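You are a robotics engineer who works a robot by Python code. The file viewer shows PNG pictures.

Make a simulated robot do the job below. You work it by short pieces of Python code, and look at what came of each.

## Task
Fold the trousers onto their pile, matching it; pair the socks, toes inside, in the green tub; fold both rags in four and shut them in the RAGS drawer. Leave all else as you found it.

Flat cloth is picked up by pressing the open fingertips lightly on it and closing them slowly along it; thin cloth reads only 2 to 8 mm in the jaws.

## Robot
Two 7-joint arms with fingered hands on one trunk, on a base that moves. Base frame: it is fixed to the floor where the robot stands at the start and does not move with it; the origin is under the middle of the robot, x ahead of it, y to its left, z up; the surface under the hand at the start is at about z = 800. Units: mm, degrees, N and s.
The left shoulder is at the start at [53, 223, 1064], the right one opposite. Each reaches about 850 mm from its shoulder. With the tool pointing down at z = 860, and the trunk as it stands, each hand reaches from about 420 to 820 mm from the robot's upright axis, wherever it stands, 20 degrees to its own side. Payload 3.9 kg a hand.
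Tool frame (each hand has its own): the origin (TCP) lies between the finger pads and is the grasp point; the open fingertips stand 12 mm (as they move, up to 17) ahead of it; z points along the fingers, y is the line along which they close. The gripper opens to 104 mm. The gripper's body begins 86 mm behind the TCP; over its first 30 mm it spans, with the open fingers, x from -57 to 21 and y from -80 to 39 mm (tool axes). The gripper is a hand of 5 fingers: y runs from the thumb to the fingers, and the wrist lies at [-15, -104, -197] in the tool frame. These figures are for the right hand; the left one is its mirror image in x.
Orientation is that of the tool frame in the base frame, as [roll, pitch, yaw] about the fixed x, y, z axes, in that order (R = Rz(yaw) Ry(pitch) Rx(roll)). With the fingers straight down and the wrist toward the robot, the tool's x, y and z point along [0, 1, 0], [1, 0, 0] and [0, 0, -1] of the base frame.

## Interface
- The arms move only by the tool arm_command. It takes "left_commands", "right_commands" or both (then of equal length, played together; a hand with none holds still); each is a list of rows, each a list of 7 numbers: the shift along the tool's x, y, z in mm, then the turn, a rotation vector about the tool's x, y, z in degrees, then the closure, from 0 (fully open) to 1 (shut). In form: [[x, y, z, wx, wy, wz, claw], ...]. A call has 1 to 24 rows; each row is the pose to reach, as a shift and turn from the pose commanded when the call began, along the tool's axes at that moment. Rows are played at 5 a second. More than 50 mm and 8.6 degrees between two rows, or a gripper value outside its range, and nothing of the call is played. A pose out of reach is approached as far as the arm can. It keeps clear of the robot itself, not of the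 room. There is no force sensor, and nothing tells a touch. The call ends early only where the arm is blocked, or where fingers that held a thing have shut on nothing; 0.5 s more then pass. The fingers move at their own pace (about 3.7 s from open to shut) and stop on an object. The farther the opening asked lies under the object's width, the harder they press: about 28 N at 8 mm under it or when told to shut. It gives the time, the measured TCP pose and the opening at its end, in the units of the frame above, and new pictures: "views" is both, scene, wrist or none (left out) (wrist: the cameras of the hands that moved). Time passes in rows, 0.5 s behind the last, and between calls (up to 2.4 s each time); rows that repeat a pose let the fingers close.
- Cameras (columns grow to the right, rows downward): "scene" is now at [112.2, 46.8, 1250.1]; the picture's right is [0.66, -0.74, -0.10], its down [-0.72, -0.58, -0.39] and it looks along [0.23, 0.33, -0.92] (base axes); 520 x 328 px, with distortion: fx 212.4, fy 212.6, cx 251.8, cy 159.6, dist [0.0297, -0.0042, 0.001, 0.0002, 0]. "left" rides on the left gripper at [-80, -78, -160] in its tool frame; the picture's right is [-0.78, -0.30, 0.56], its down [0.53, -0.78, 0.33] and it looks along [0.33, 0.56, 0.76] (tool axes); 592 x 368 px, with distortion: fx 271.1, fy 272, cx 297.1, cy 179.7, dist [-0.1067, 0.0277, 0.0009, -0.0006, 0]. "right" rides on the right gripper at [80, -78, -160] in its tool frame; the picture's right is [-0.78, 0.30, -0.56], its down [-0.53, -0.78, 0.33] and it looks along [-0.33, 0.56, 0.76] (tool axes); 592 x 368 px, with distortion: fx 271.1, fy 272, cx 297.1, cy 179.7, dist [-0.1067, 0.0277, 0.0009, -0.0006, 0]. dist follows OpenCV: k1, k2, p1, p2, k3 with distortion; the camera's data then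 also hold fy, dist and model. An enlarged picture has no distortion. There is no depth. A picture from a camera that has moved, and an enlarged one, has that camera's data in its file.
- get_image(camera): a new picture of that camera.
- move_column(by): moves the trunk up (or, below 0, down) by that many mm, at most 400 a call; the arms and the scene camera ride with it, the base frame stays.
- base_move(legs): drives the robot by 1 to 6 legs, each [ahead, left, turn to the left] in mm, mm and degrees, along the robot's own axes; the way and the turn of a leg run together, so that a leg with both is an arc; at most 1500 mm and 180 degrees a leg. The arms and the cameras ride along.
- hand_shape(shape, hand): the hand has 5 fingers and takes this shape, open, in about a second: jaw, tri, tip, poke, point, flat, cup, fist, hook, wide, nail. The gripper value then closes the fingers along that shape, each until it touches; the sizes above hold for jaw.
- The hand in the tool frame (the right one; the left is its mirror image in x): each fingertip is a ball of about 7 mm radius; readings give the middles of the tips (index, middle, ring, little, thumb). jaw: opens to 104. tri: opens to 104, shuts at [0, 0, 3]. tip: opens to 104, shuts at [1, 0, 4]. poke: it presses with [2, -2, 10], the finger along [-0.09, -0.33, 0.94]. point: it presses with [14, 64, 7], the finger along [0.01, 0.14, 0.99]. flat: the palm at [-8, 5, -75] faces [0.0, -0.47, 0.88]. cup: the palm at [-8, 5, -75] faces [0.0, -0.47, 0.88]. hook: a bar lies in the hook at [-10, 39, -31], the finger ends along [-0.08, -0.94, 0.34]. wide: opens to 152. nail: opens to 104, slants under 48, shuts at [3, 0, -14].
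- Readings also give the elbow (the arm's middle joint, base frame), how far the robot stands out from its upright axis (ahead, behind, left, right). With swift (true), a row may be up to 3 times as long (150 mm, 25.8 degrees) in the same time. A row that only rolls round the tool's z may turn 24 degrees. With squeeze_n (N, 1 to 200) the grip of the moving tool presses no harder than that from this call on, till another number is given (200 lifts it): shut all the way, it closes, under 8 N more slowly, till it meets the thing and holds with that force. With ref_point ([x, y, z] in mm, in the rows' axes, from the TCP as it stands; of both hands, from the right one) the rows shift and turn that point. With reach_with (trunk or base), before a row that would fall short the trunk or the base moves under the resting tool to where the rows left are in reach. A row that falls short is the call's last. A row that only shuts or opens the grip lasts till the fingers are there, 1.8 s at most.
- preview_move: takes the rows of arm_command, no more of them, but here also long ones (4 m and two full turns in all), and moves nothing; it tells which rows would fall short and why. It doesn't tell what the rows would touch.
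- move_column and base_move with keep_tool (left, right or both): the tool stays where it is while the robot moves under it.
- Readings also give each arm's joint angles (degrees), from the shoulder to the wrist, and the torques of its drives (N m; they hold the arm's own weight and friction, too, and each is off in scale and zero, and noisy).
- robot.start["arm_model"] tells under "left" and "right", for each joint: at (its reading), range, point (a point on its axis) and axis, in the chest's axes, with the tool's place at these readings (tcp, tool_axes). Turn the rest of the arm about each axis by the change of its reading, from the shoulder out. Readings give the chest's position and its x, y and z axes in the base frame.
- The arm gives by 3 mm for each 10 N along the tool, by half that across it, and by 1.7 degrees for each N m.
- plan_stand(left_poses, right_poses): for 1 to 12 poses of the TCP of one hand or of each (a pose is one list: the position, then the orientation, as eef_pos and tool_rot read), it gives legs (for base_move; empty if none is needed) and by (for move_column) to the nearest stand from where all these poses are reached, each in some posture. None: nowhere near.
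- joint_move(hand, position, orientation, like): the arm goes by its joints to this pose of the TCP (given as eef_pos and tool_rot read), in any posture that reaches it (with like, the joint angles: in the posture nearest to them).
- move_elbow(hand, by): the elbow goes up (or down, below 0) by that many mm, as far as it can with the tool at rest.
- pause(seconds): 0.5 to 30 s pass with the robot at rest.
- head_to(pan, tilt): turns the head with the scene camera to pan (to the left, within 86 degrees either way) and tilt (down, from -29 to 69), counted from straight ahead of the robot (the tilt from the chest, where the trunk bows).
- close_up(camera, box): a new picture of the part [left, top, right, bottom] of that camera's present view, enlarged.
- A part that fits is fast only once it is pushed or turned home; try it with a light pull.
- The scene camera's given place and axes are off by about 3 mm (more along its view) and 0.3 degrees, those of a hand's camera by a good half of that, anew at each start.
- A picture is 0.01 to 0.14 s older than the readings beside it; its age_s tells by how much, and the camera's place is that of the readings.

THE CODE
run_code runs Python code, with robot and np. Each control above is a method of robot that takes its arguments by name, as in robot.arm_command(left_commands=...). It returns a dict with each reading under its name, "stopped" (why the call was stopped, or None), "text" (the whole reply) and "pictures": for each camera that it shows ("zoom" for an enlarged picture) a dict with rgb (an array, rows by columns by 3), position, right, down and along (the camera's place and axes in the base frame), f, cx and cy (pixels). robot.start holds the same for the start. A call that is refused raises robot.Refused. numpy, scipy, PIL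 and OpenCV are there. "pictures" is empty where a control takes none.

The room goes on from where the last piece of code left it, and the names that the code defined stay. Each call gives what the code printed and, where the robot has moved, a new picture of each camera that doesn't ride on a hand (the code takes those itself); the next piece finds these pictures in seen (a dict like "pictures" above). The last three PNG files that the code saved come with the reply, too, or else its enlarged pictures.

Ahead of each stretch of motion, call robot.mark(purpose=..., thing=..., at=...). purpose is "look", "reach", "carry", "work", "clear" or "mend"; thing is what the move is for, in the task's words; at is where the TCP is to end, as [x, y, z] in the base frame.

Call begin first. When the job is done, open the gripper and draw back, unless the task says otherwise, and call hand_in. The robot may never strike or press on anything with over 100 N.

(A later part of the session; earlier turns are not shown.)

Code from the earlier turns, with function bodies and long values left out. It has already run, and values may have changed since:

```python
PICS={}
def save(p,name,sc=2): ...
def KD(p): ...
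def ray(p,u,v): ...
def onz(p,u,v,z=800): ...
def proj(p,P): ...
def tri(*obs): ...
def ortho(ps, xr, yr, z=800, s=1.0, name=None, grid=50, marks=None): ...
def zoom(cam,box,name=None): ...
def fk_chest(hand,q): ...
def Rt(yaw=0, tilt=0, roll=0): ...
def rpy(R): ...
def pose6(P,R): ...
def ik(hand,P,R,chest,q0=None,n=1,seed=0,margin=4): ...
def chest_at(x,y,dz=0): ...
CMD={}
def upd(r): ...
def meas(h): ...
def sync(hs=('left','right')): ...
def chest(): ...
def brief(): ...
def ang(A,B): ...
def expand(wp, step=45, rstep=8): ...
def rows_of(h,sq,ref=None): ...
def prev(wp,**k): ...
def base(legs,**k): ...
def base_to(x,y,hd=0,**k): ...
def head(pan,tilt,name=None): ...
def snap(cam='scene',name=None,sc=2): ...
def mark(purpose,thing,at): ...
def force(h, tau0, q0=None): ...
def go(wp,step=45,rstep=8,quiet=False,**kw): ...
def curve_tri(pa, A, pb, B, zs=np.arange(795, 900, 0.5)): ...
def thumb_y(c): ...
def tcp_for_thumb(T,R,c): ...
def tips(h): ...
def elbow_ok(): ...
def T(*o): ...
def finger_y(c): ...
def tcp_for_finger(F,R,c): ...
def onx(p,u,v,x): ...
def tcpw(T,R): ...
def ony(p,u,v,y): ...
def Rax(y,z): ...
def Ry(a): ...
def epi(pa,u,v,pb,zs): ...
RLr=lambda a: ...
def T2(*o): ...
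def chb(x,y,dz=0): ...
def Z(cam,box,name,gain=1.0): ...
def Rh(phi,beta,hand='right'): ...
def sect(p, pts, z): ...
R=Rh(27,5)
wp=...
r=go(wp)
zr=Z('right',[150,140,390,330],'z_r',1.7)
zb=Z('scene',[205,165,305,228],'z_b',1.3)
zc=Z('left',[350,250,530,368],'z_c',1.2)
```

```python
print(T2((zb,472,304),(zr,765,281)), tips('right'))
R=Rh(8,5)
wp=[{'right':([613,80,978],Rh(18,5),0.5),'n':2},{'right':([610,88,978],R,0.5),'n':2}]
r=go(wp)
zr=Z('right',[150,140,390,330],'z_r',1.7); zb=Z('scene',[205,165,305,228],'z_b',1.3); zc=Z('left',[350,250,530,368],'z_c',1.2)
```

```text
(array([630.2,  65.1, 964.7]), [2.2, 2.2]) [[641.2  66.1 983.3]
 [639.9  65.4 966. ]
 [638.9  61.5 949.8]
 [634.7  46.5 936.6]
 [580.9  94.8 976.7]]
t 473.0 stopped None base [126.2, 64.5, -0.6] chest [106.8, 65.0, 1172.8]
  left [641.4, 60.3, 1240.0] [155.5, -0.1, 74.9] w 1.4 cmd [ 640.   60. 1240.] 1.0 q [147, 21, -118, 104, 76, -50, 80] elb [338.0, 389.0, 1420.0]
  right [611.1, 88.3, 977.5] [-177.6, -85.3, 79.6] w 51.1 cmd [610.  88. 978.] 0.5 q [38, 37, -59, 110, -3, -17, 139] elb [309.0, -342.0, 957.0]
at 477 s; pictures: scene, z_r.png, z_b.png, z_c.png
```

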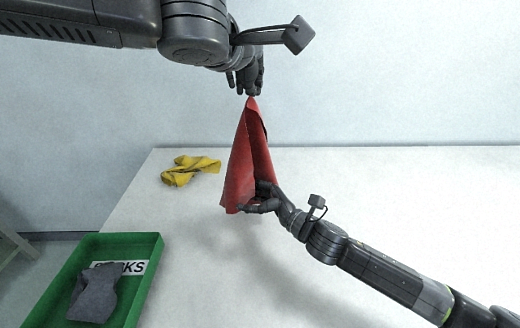

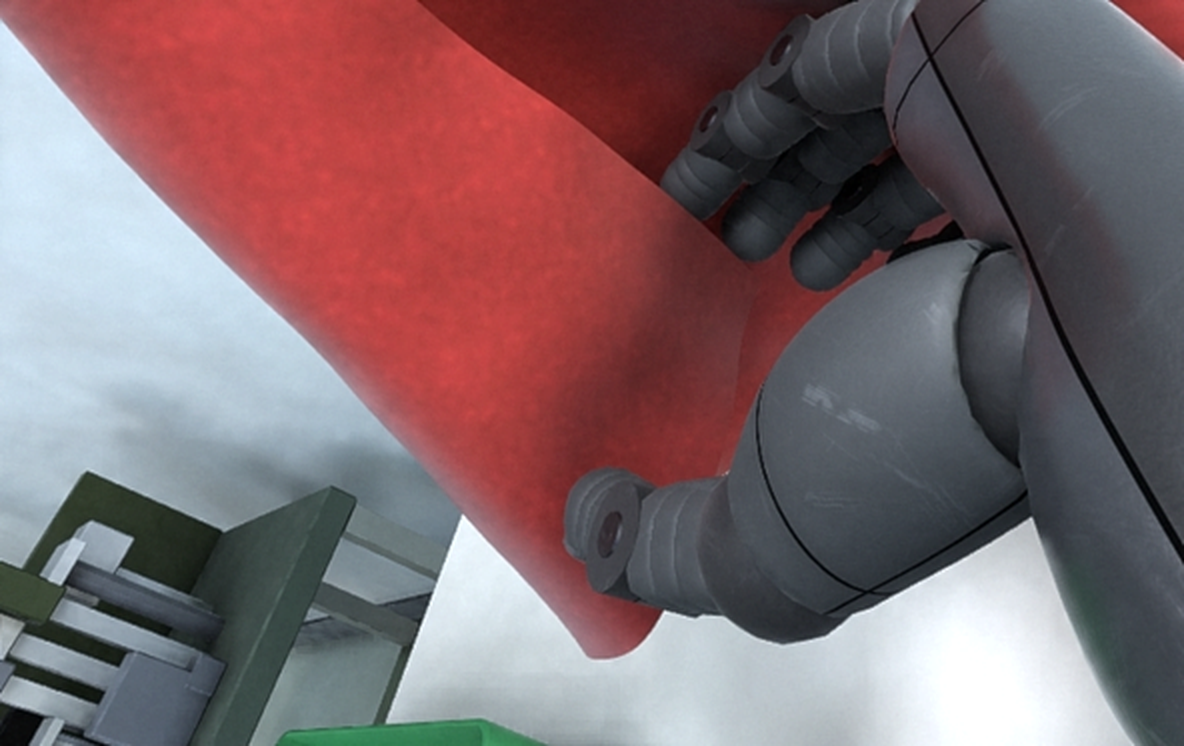

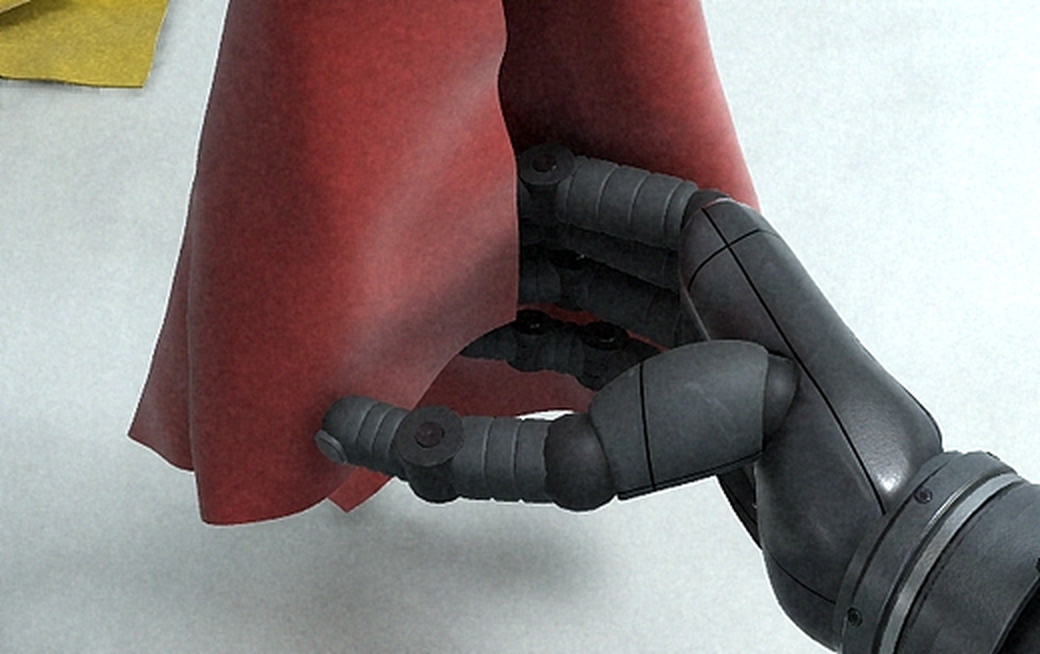

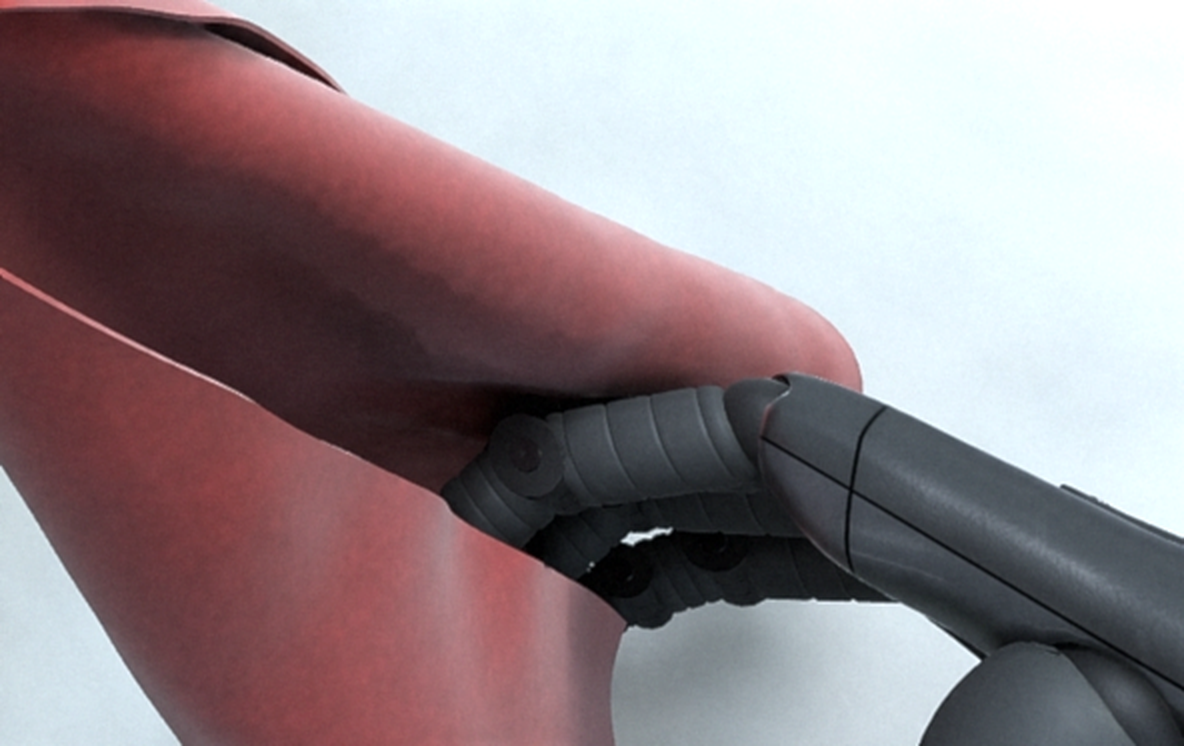

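```python
D=T2((zb,518,317),(zc,627,627)); print(D,tips('right'))
P=np.array([D[0][0]-9,D[0][1]+20,978])
r=go([{'right':(P,R,1.0),'n':10}],squeeze_n=20)
zr=Z('right',[150,140,390,330],'z_r',1.7); zb=Z('scene',[205,165,305,228],'z_b',1.3); zc=Z('left',[350,250,530,368],'z_c',1.2)
```

```text
(array([627.1,  54. , 966.8]), [2.2, 2.2]) [[644.9  88.5 983.4]
 [643.9  87.5 966.1]
 [644.2  83.5 949.9]
 [645.1  68.  936.7]
 [578.4  96.  977. ]]
t 480.9 stopped None base [126.2, 64.5, -0.6] chest [106.9, 64.9, 1172.8]
  left [641.5, 60.1, 1239.9] [155.5, -0.1, 74.9] w 1.4 cmd [ 640.   60. 1240.] 1.0 q [147, 21, -118, 104, 76, -50, 80] elb [338.0, 389.0, 1420.0]
  right [618.2, 74.7, 977.5] [-177.6, -85.3, 79.6] w 3.1 cmd [618.1  74.  978. ] 1.0 q [39, 39, -59, 110, -2, -15, 139] elb [308.0, -351.0, 964.0]
at 482 s; pictures: scene, z_r.png, z_b.png, z_c.png
```

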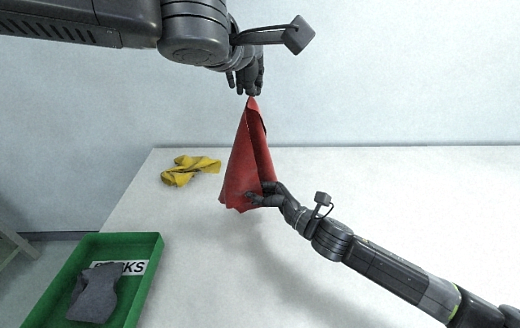

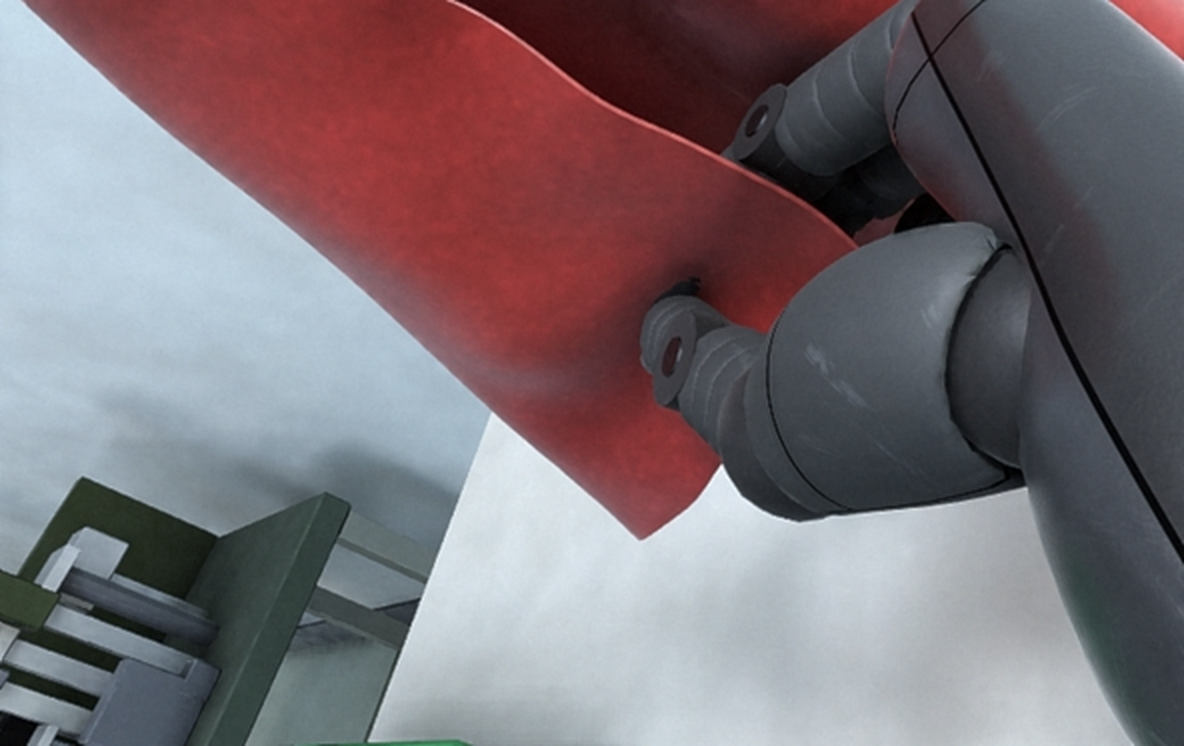

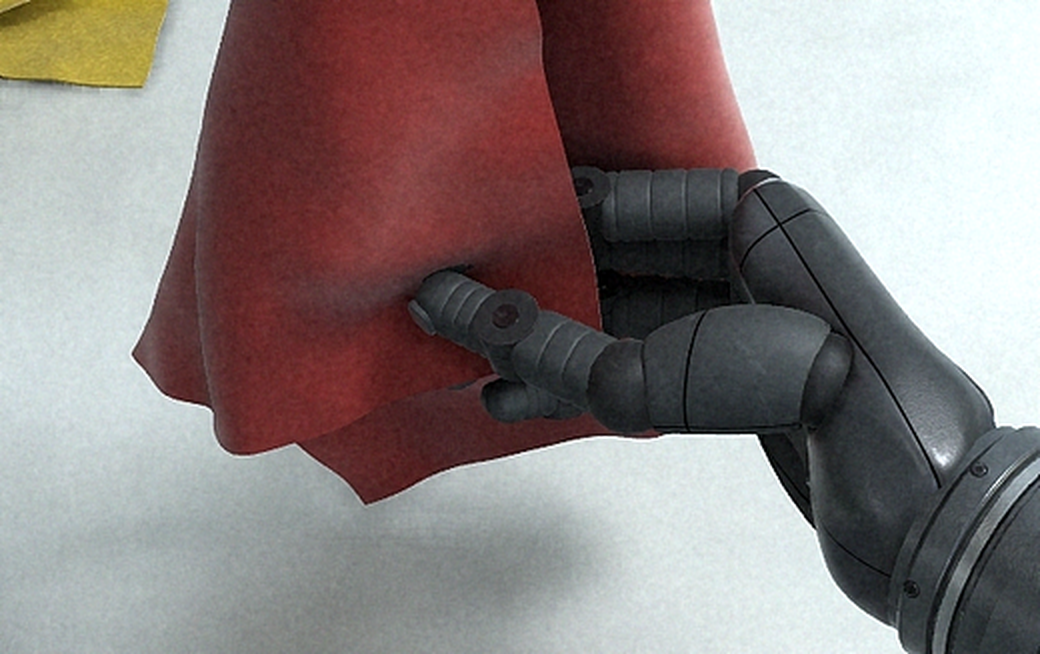

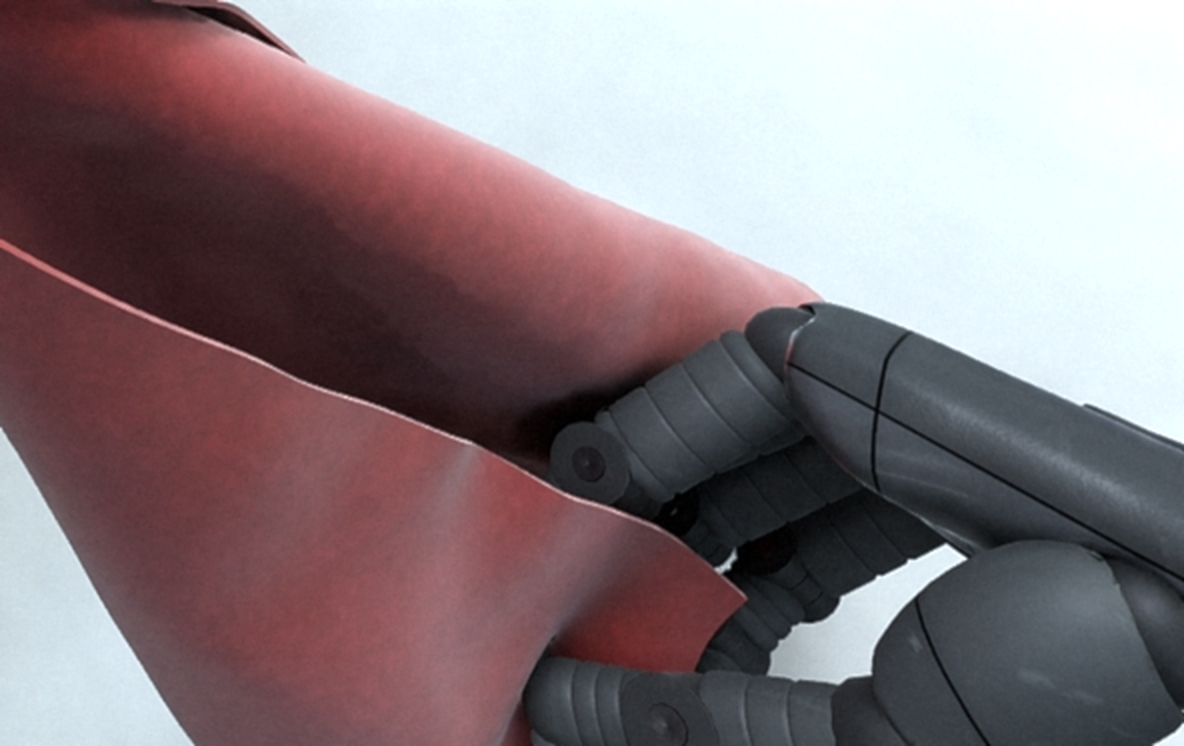

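```python
Pm,Rm=meas('right')[:2]
o=np.array(zc['position']); X=onz(zc,747/2,600/2,960); dd=X-o
t=((Pm-o)@Rm[:,1])/(dd@Rm[:,1]); print('D in tool',(o+t*dd-Pm)@Rm)
wp=[{'left':([620,130,1215],Rt(-45,15),1.0),'right':([605,-20,1040],Rh(5,45),1.0)},
    {'left':([600,188,1170],Rt(-75,5),1.0),'right':([600,-55,1132],Rh(0,85),1.0)}]
r=prev(wp); print(r['text'][:500])
```

```text
D in tool [  8.3   0.  -43.2]
12 rows: every row is in reach
left fingertips at the last pose, as now bent (base frame): [[597.0, 179.0, 1166.0], [614.0, 183.0, 1166.0], [628.0, 194.0, 1170.0], [643.0, 197.0, 1182.0], [602.0, 186.0, 1171.0]]
right fingertips at the last pose, as now bent (base frame): [[612.0, -49.0, 1128.0], [608.0, -65.0, 1128.0], [605.0, -82.0, 1129.0], [607.0, -99.0, 1140.0], [602.0, -56.0, 1133.0]]
every row is in reach
left fingertips at the last pose, as now bent (base frame): [[597.0, 179.0, 1166.0], [614.0, 183.0, 1166.0], [628.0, 194.0, 1170.0], [643.0, 197.0, 1182.0], [602.0, 186.0, 1171.0]]
right fingertips at the last pose, as now bent (base frame): [[612.0, -49.0, 1128.0], [608.0, -65.0, 1128.0], [605.0, -82.0, 1129.0], [607.0, -99.0, 1140.0], [602.0, -56.0, 1133.0]]
at 482 s; pictures: scene
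```

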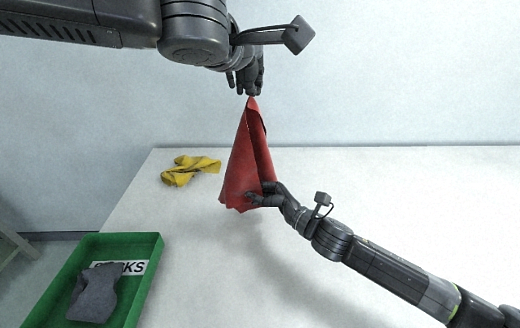

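```python
mark('work','red rag',[600,-55,1132])
r=go(wp)
ps=snap('scene','s_a'); pl=snap('left','l_a'); pr=snap('right','r_a')
```

```text
t 485.8 stopped None base [126.2, 64.5, -0.6] chest [107.4, 65.8, 1172.9]
  left [601.6, 189.2, 1170.4] [174.8, 0.5, 15.0] w 0.0 cmd [ 600.  188. 1170.] 1.0 q [121, 46, -98, 90, 131, -66, -32] elb [365.0, 507.0, 1285.1]
  right [600.6, -54.7, 1131.9] [180.0, -5.2, 89.8] w 3.5 cmd [ 600.  -55. 1132.] 1.0 q [125, 41, -100, 111, 83, -75, 74] elb [363.0, -360.0, 1308.0]
at 489 s; pictures: scene, s_a.png, l_a.png, r_a.png
```

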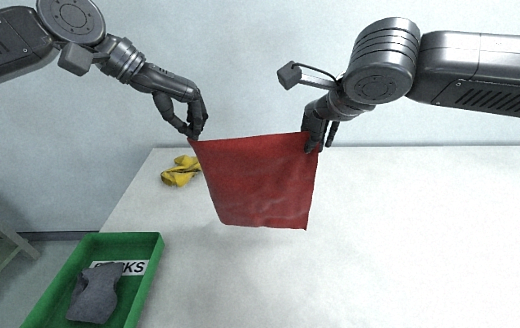

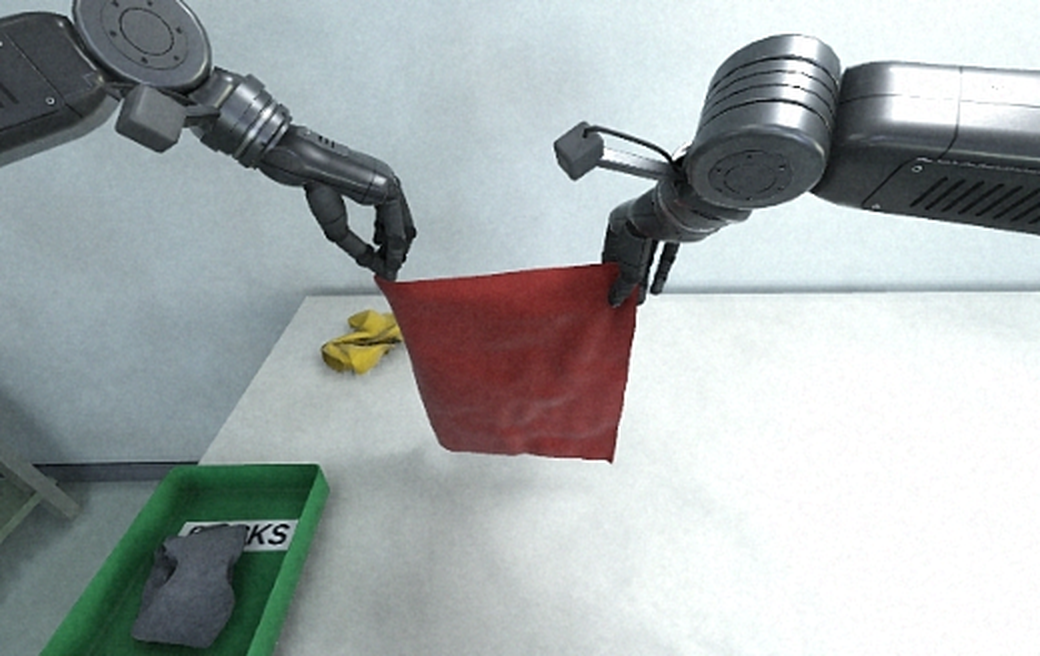

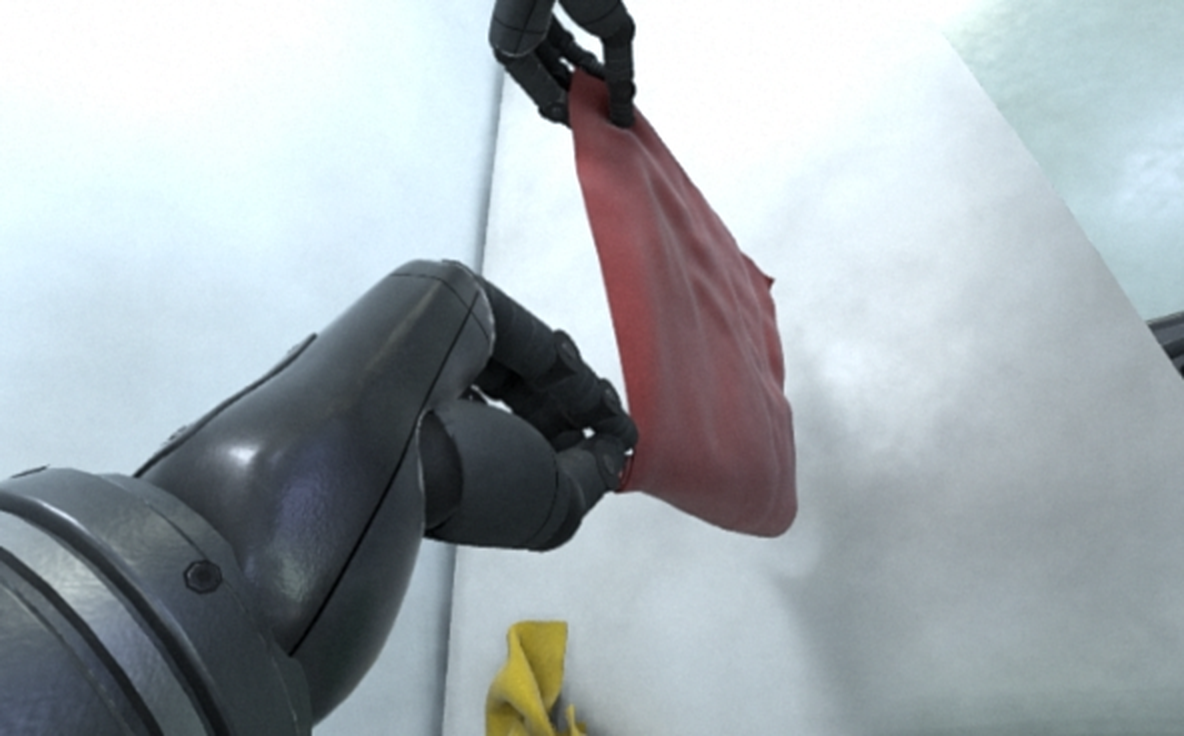

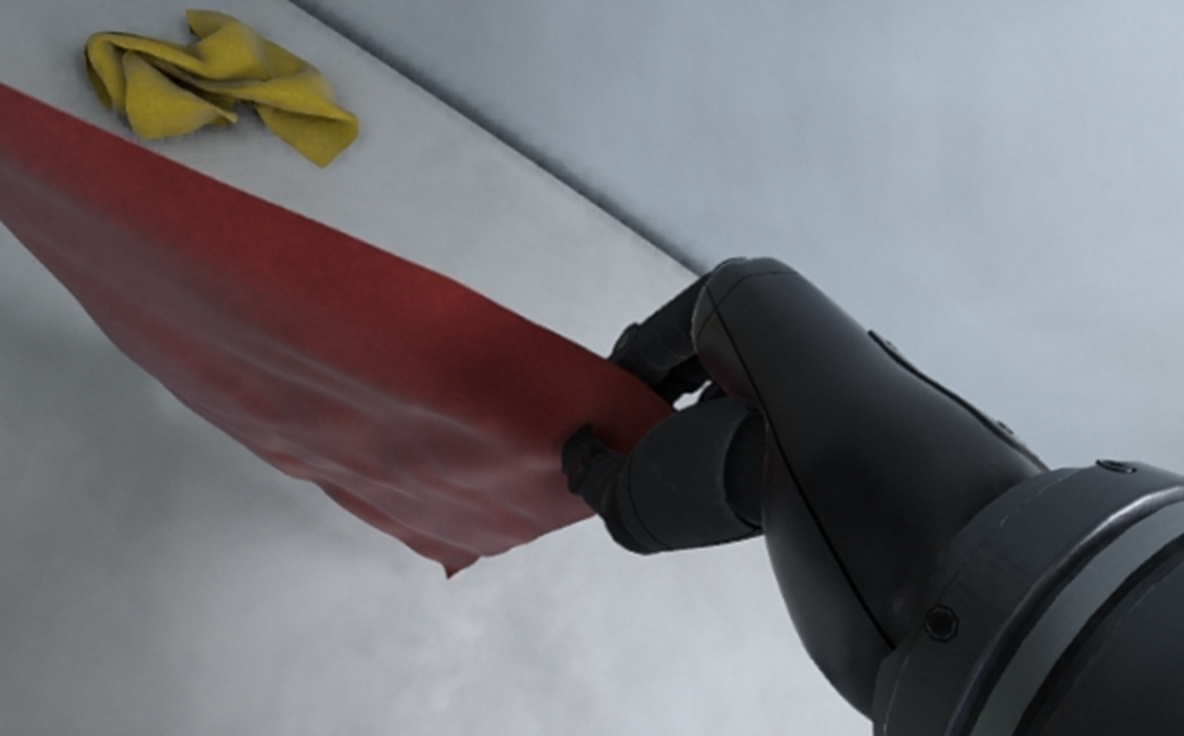

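```python
za=Z('scene',[160,110,350,240],'z_a',1.2); zb=Z('scene',[172,118,222,150],'z_b',1.5); zc=Z('left',[270,20,420,280],'z_c',1.2)
```

```text
at 489 s; pictures: z_a.png, z_b.png, z_c.png
```

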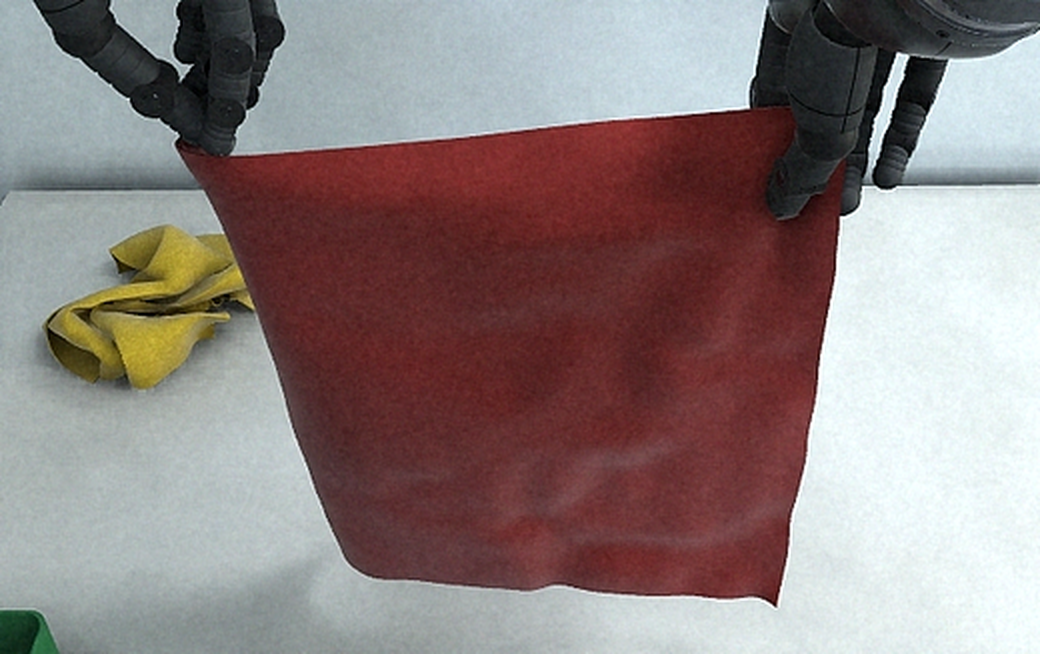

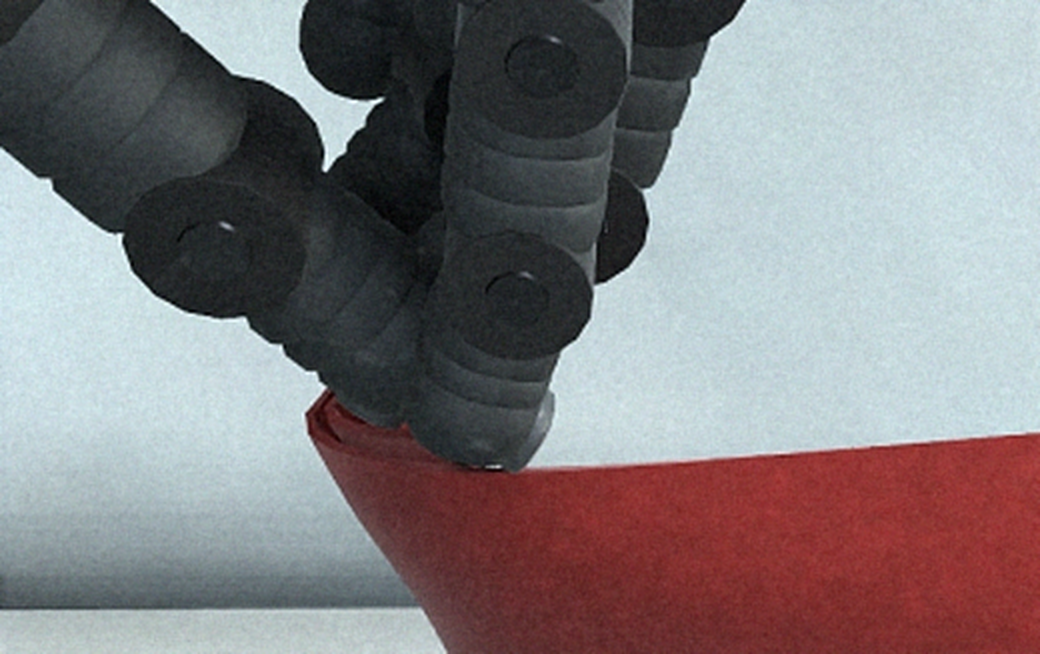

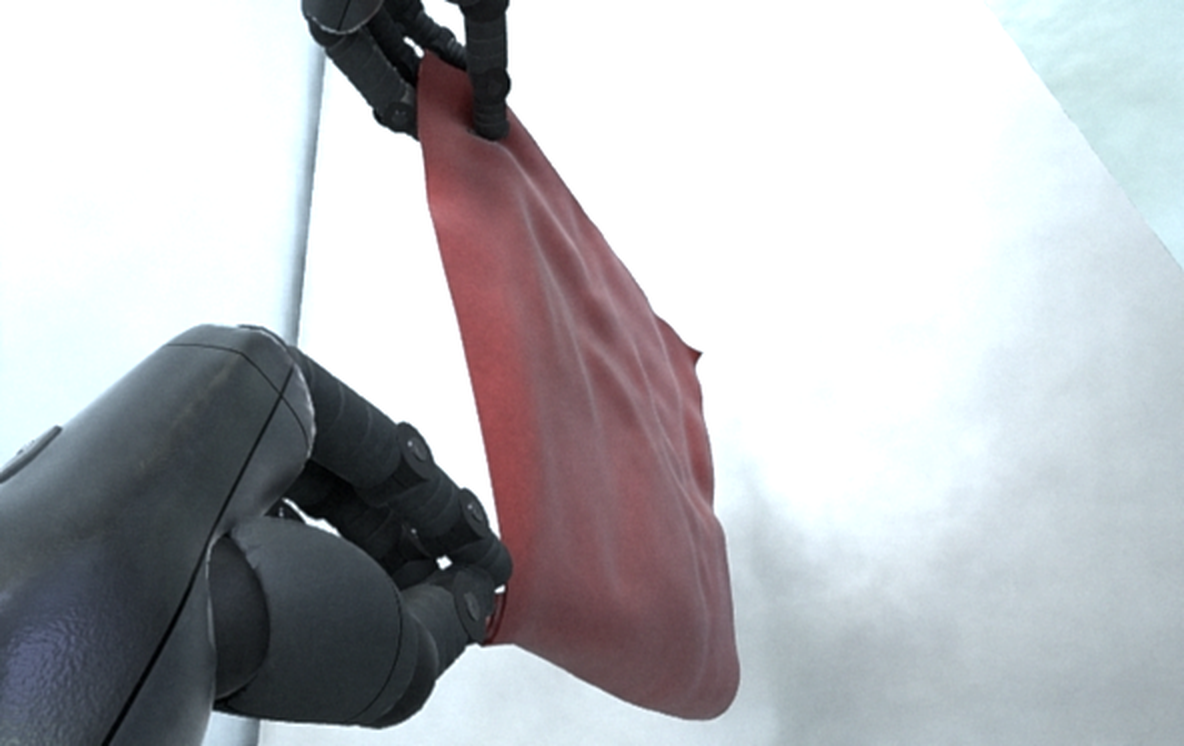

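```python
pr=PICS['r_a']; pl=PICS['l_a']
C=T2((za,777,605),(zc,702,352),(pr,447,577)); print('C',C)
print('D',T2((zc,426,52),(za,832,105)))
print('mid kink',T2((za,540,588),(pr,310,482)))
for u,v in [(355,570),(290,420),(235,255),(178,145),(500,135),(790,108),(840,170),(810,430)]:
    print((u,v),onx(za,u/2,v/2,600) if False else [np.round(onx(za,u/2,v/2,x)) for x in (590,610)])
print('left bottom roll',T2((za,365,574),(zc,730,705)))
```

```text
C (array([586.8, -90.5, 861.8]), [4.8, 1.8, 3.2])
D (array([ 613.6,  -74.5, 1170.5]), [3.7, 3.7])
mid kink (array([607.7,  37.6, 852.2]), [1.9, 1.9])
(355, 570) [array([590., 143., 896.]), array([610., 148., 869.])]
(290, 420) [array([ 590.,  165., 1015.]), array([610., 170., 994.])]
(235, 255) [array([ 590.,  176., 1116.]), array([ 610.,  182., 1101.])]
(178, 145) [array([ 590.,  190., 1171.]), array([ 610.,  197., 1159.])]
(500, 135) [array([ 590.,   63., 1175.]), array([ 610.,   62., 1163.])]
(790, 108) [array([ 590.,  -50., 1187.]), array([ 610.,  -57., 1175.])]
(840, 170) [array([ 590.,  -75., 1158.]), array([ 610.,  -83., 1145.])]
(810, 430) [array([ 590.,  -90., 1005.]), array([610., -98., 984.])]
left bottom roll (array([633.4, 149.9, 828.4]), [3.6, 3.6])
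at 489 s; pictures: none, as the robot has not moved
```

```python
mark('carry','red rag',[320,-290,830])
r=base_to(-30,-170,0)
print(CMD['left'][0],CMD['right'][0])
```

```text
t 491.6 stopped None base [-31.0, -170.8, -0.7] chest [-46.7, -169.1, 1172.9]
  left [447.8, -45.6, 1169.8] [175.0, 0.2, 15.0] w 0.0 cmd [ 447.8  -45.6 1169.8] 1.0 q [121, 46, -98, 90, 131, -66, -31] elb [211.0, 272.0, 1285.0]
  right [447.1, -289.4, 1131.2] [-179.9, -5.2, 89.8] w 3.5 cmd [ 447.1 -289.4 1131.2] 1.0 q [124, 41, -100, 111, 83, -74, 74] elb [209.0, -595.0, 1308.0]
[ 447.8  -45.6 1169.8] [ 447.1 -289.4 1131.2]
at 492 s; pictures: scene
```

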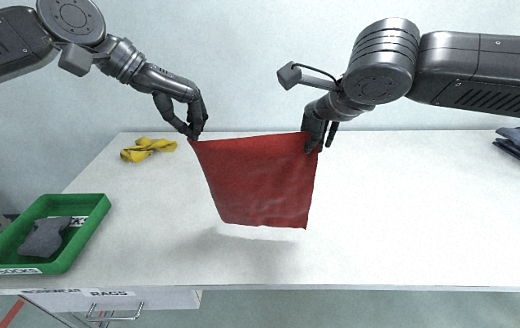

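```python
W=[{'left':([655,-46,1142],Rt(-45,20),1.0),'right':([655,-289,1104],Rt(0,10),1.0)},
{'left':([625,-46,1095],Rt(-35,20),1.0),'right':([629,-289,1057],Rt(3,12),1.0)},
{'left':([470,-46,975],Rt(-20,15),1.0),'right':([485,-289,940],Rt(8,15),1.0)},
{'left':([350,-46,870],Rt(-15,12),1.0),'right':([378,-289,845],Rt(15,25),1.0)},
{'left':([290,-46,820],Rt(-15,10),1.0),'right':([327,-289,822],Rt(15,35),1.0)}]
r=prev(W); print(r['text'][:600])
```

```text
18 rows: every row is in reach
left fingertips at the last pose, as now bent (base frame): [[297.0, -55.0, 817.0], [299.0, -37.0, 817.0], [298.0, -21.0, 820.0], [301.0, -6.0, 832.0], [292.0, -47.0, 821.0]]
right fingertips at the last pose, as now bent (base frame): [[336.0, -281.0, 825.0], [337.0, -298.0, 824.0], [337.0, -314.0, 824.0], [336.0, -331.0, 835.0], [327.0, -289.0, 824.0]]
every row is in reach
left fingertips at the last pose, as now bent (base frame): [[297.0, -55.0, 817.0], [299.0, -37.0, 817.0], [298.0, -21.0, 820.0], [301.0, -6.0, 832.0], [292.0, -47.0, 821.0]]
right fingertips at the last pose, as now bent (base frame): [[336.0, -281.0, 825.0], [337.0, -298.0, 824.0], [337.0, -314.0, 824.0], [336.0, -331.0, 835.0], [327.0, -289.0, 824.0]]
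at 496 s; pictures: scene
```

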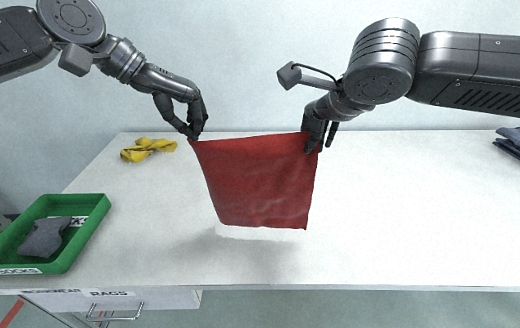

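```python
mark('work','red rag',[327,-289,822])
r=go(W[:1],step=30,quiet=True)
r=go(W[1:3],step=30)
ps=head(0,52); za=Z('scene',[150,50,370,200],'z_a',1.2); pl=snap('left','l_a'); pr=snap('right','r_a')
```

```text
t 500.6 stopped None base [-31.0, -170.7, -0.7] chest [-46.7, -169.3, 1173.1]
  left [470.1, -45.9, 974.9] [165.2, 0.0, 69.8] w 0.0 cmd [470. -46. 975.] 1.0 q [109, 49, -116, 122, 38, -49, 79] elb [217.0, 287.0, 1229.0]
  right [485.1, -289.5, 939.5] [165.3, 0.1, 98.0] w 3.5 cmd [ 485. -289.  940.] 1.0 q [101, 41, -113, 118, 31, -61, 92] elb [244.0, -597.0, 1202.0]
at 502 s; pictures: scene, z_a.png, l_a.png, r_a.png
```

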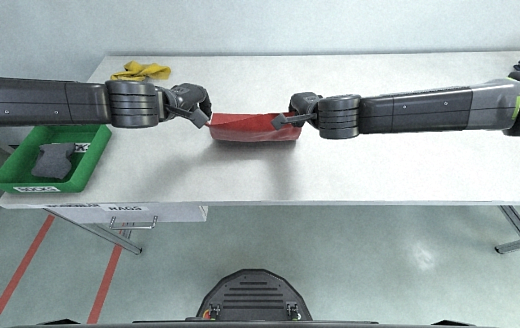

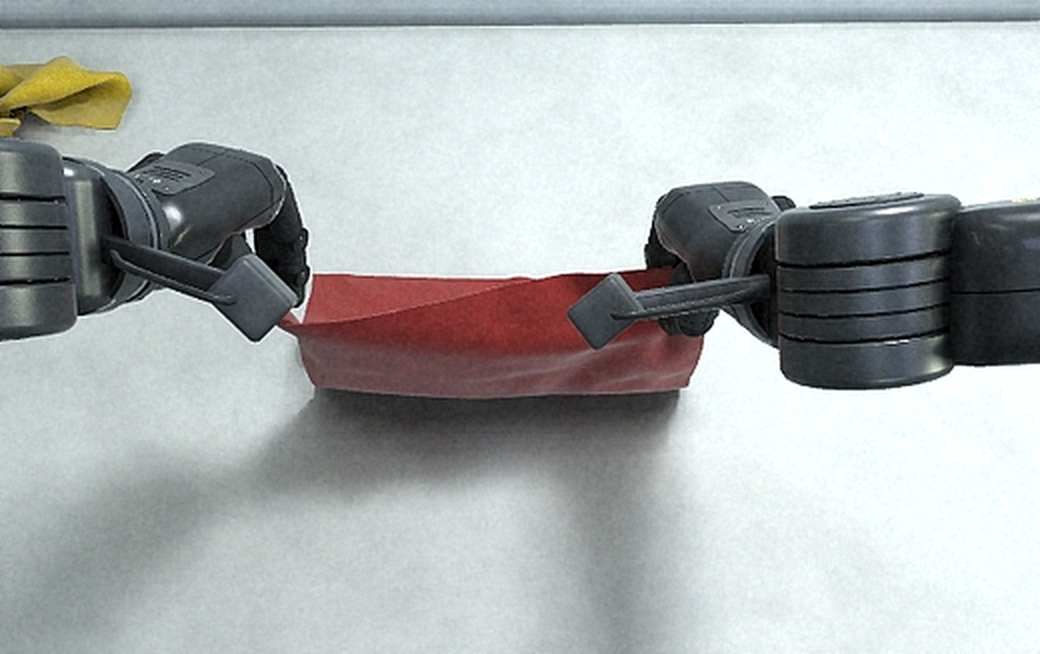

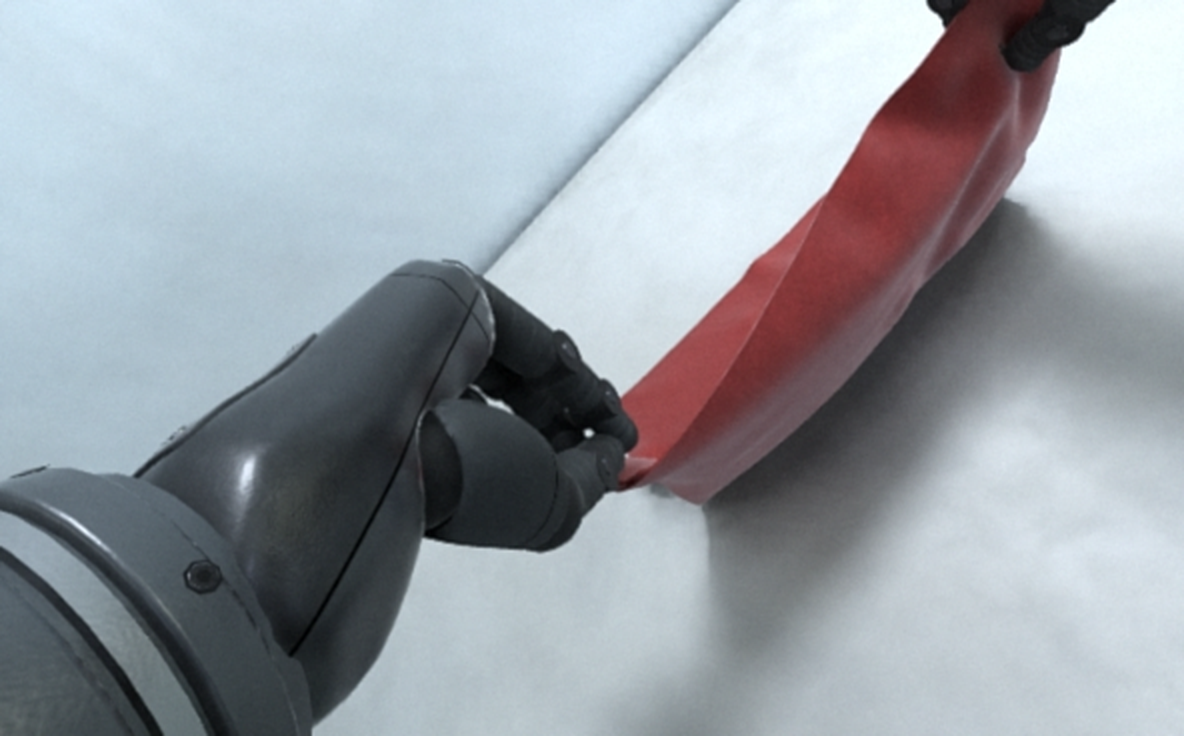

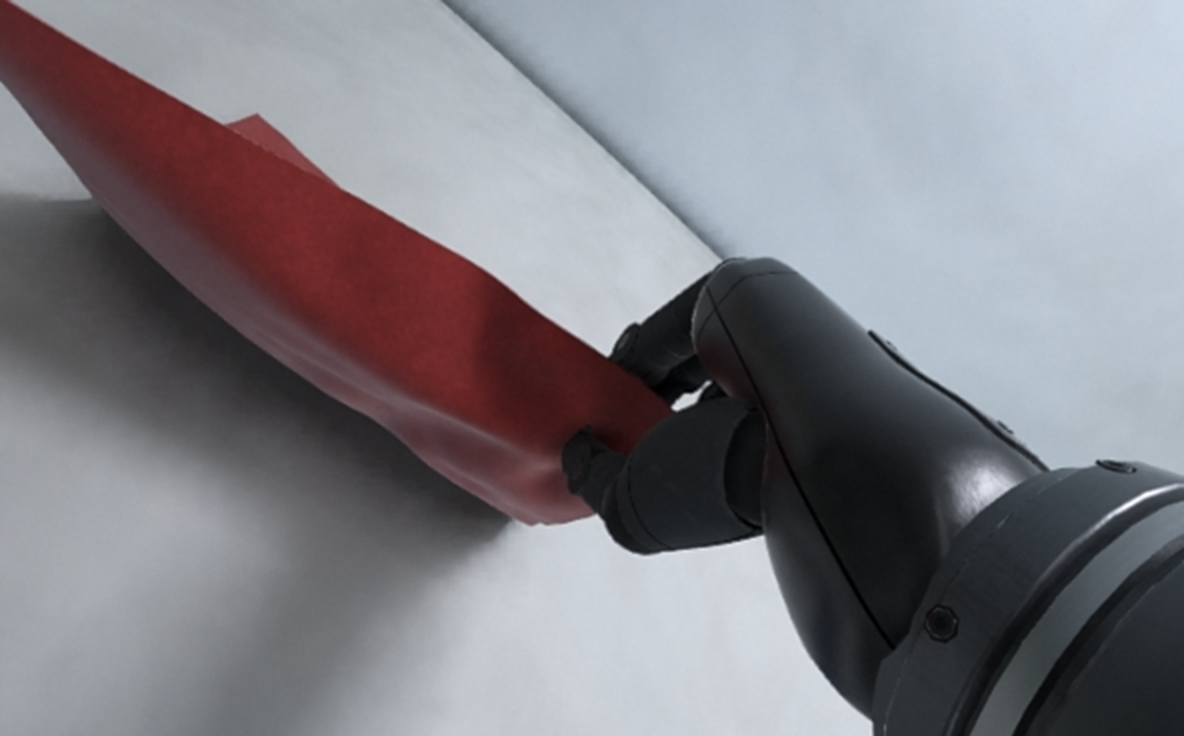

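```python
pr=PICS['r_a']; pl=PICS['l_a']
print('B',onz(pr,258/2,114/2,802), onz(za,313/2,275/2,802))
print('left bend',onz(za,315/2,388/2,815),'right bend',onz(za,688/2,388/2,815))
print('far edge',onz(za,480/2,280/2,802), onz(pl,700/2,320/2,802))
zb=Z('left',[280,190,400,265],'z_b',1.4); zc=Z('scene',[195,105,245,145],'z_c',1.4)
```

```text
B [681.6 -22.3 802. ] [689.9 -23.4 802. ]
left bend [545.2 -41.  815. ] right bend [ 542.4 -336.   815. ]
far edge [ 682.1 -172.4  802. ] [ 677.6 -137.8  802. ]
at 502 s; pictures: z_b.png, z_c.png
```

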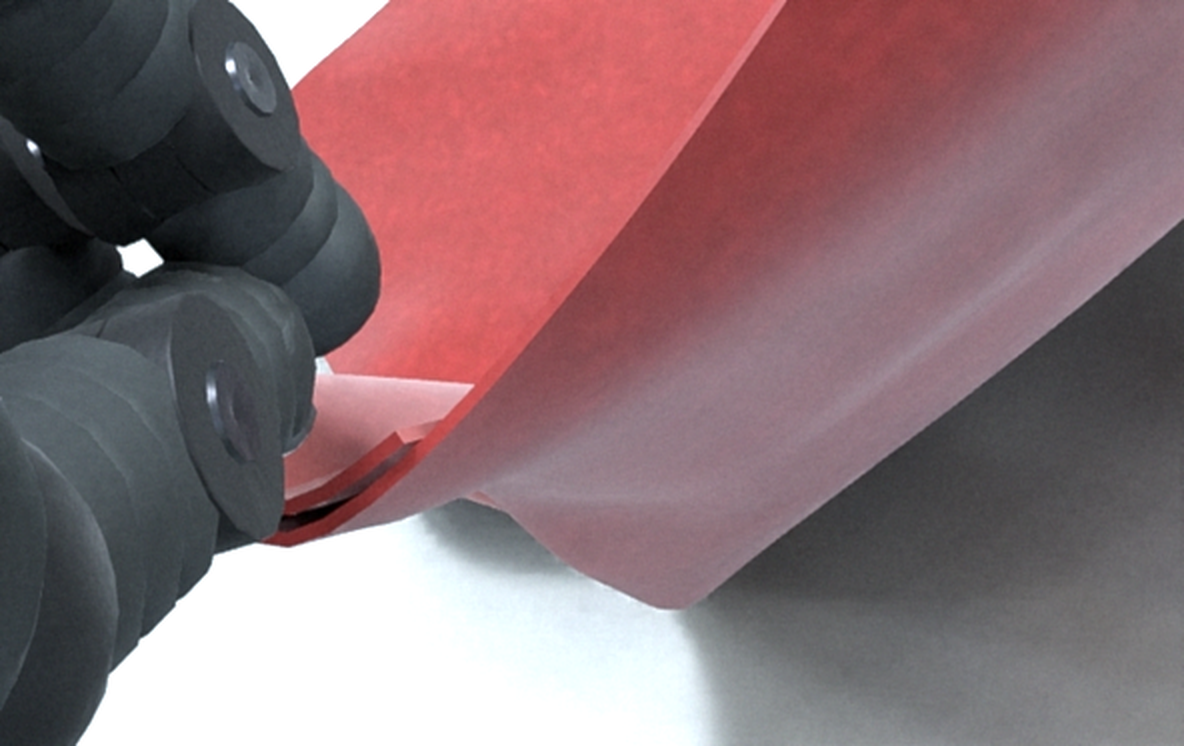

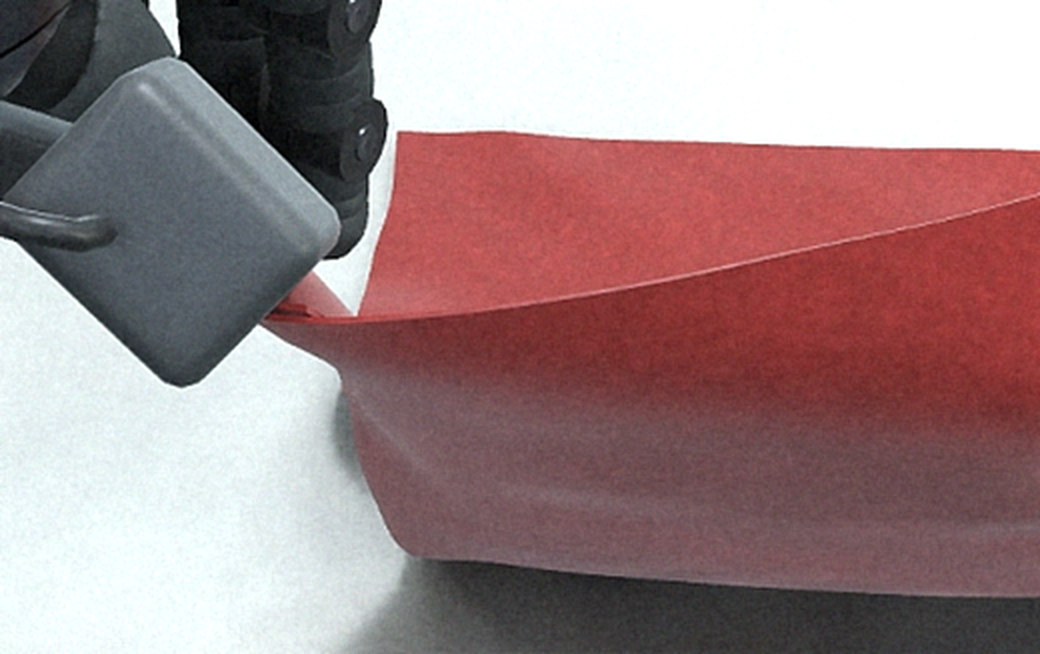

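```python
W2=[{'left':([350,-46,870],Rt(-15,12),1.0),'right':([378,-289,845],Rt(15,25),1.0)},
{'left':([283,-46,818],Rt(-15,10),1.0),'right':([320,-289,822],Rt(15,35),1.0)}]
r=go(W2,step=35)
za=Z('scene',[150,100,370,240],'z_a',1.2); pl=snap('left','l_a'); pr=snap('right','r_a')
```

```text
t 504.9 stopped None base [-31.0, -170.7, -0.7] chest [-48.2, -169.5, 1173.0]
  left [283.0, -46.1, 817.5] [169.9, -0.1, 75.1] w 0.0 cmd [283. -46. 818.] 1.0 q [75, 48, -124, 142, -4, -79, 102] elb [215.0, 282.9, 1094.0]
  right [319.1, -289.0, 822.5] [145.1, -0.1, 105.0] w 3.5 cmd [ 320. -289.  822.] 1.0 q [63, 48, -125, 133, -41, -82, 109] elb [183.0, -627.0, 1048.0]
at 505 s; pictures: scene, z_a.png, l_a.png, r_a.png
```

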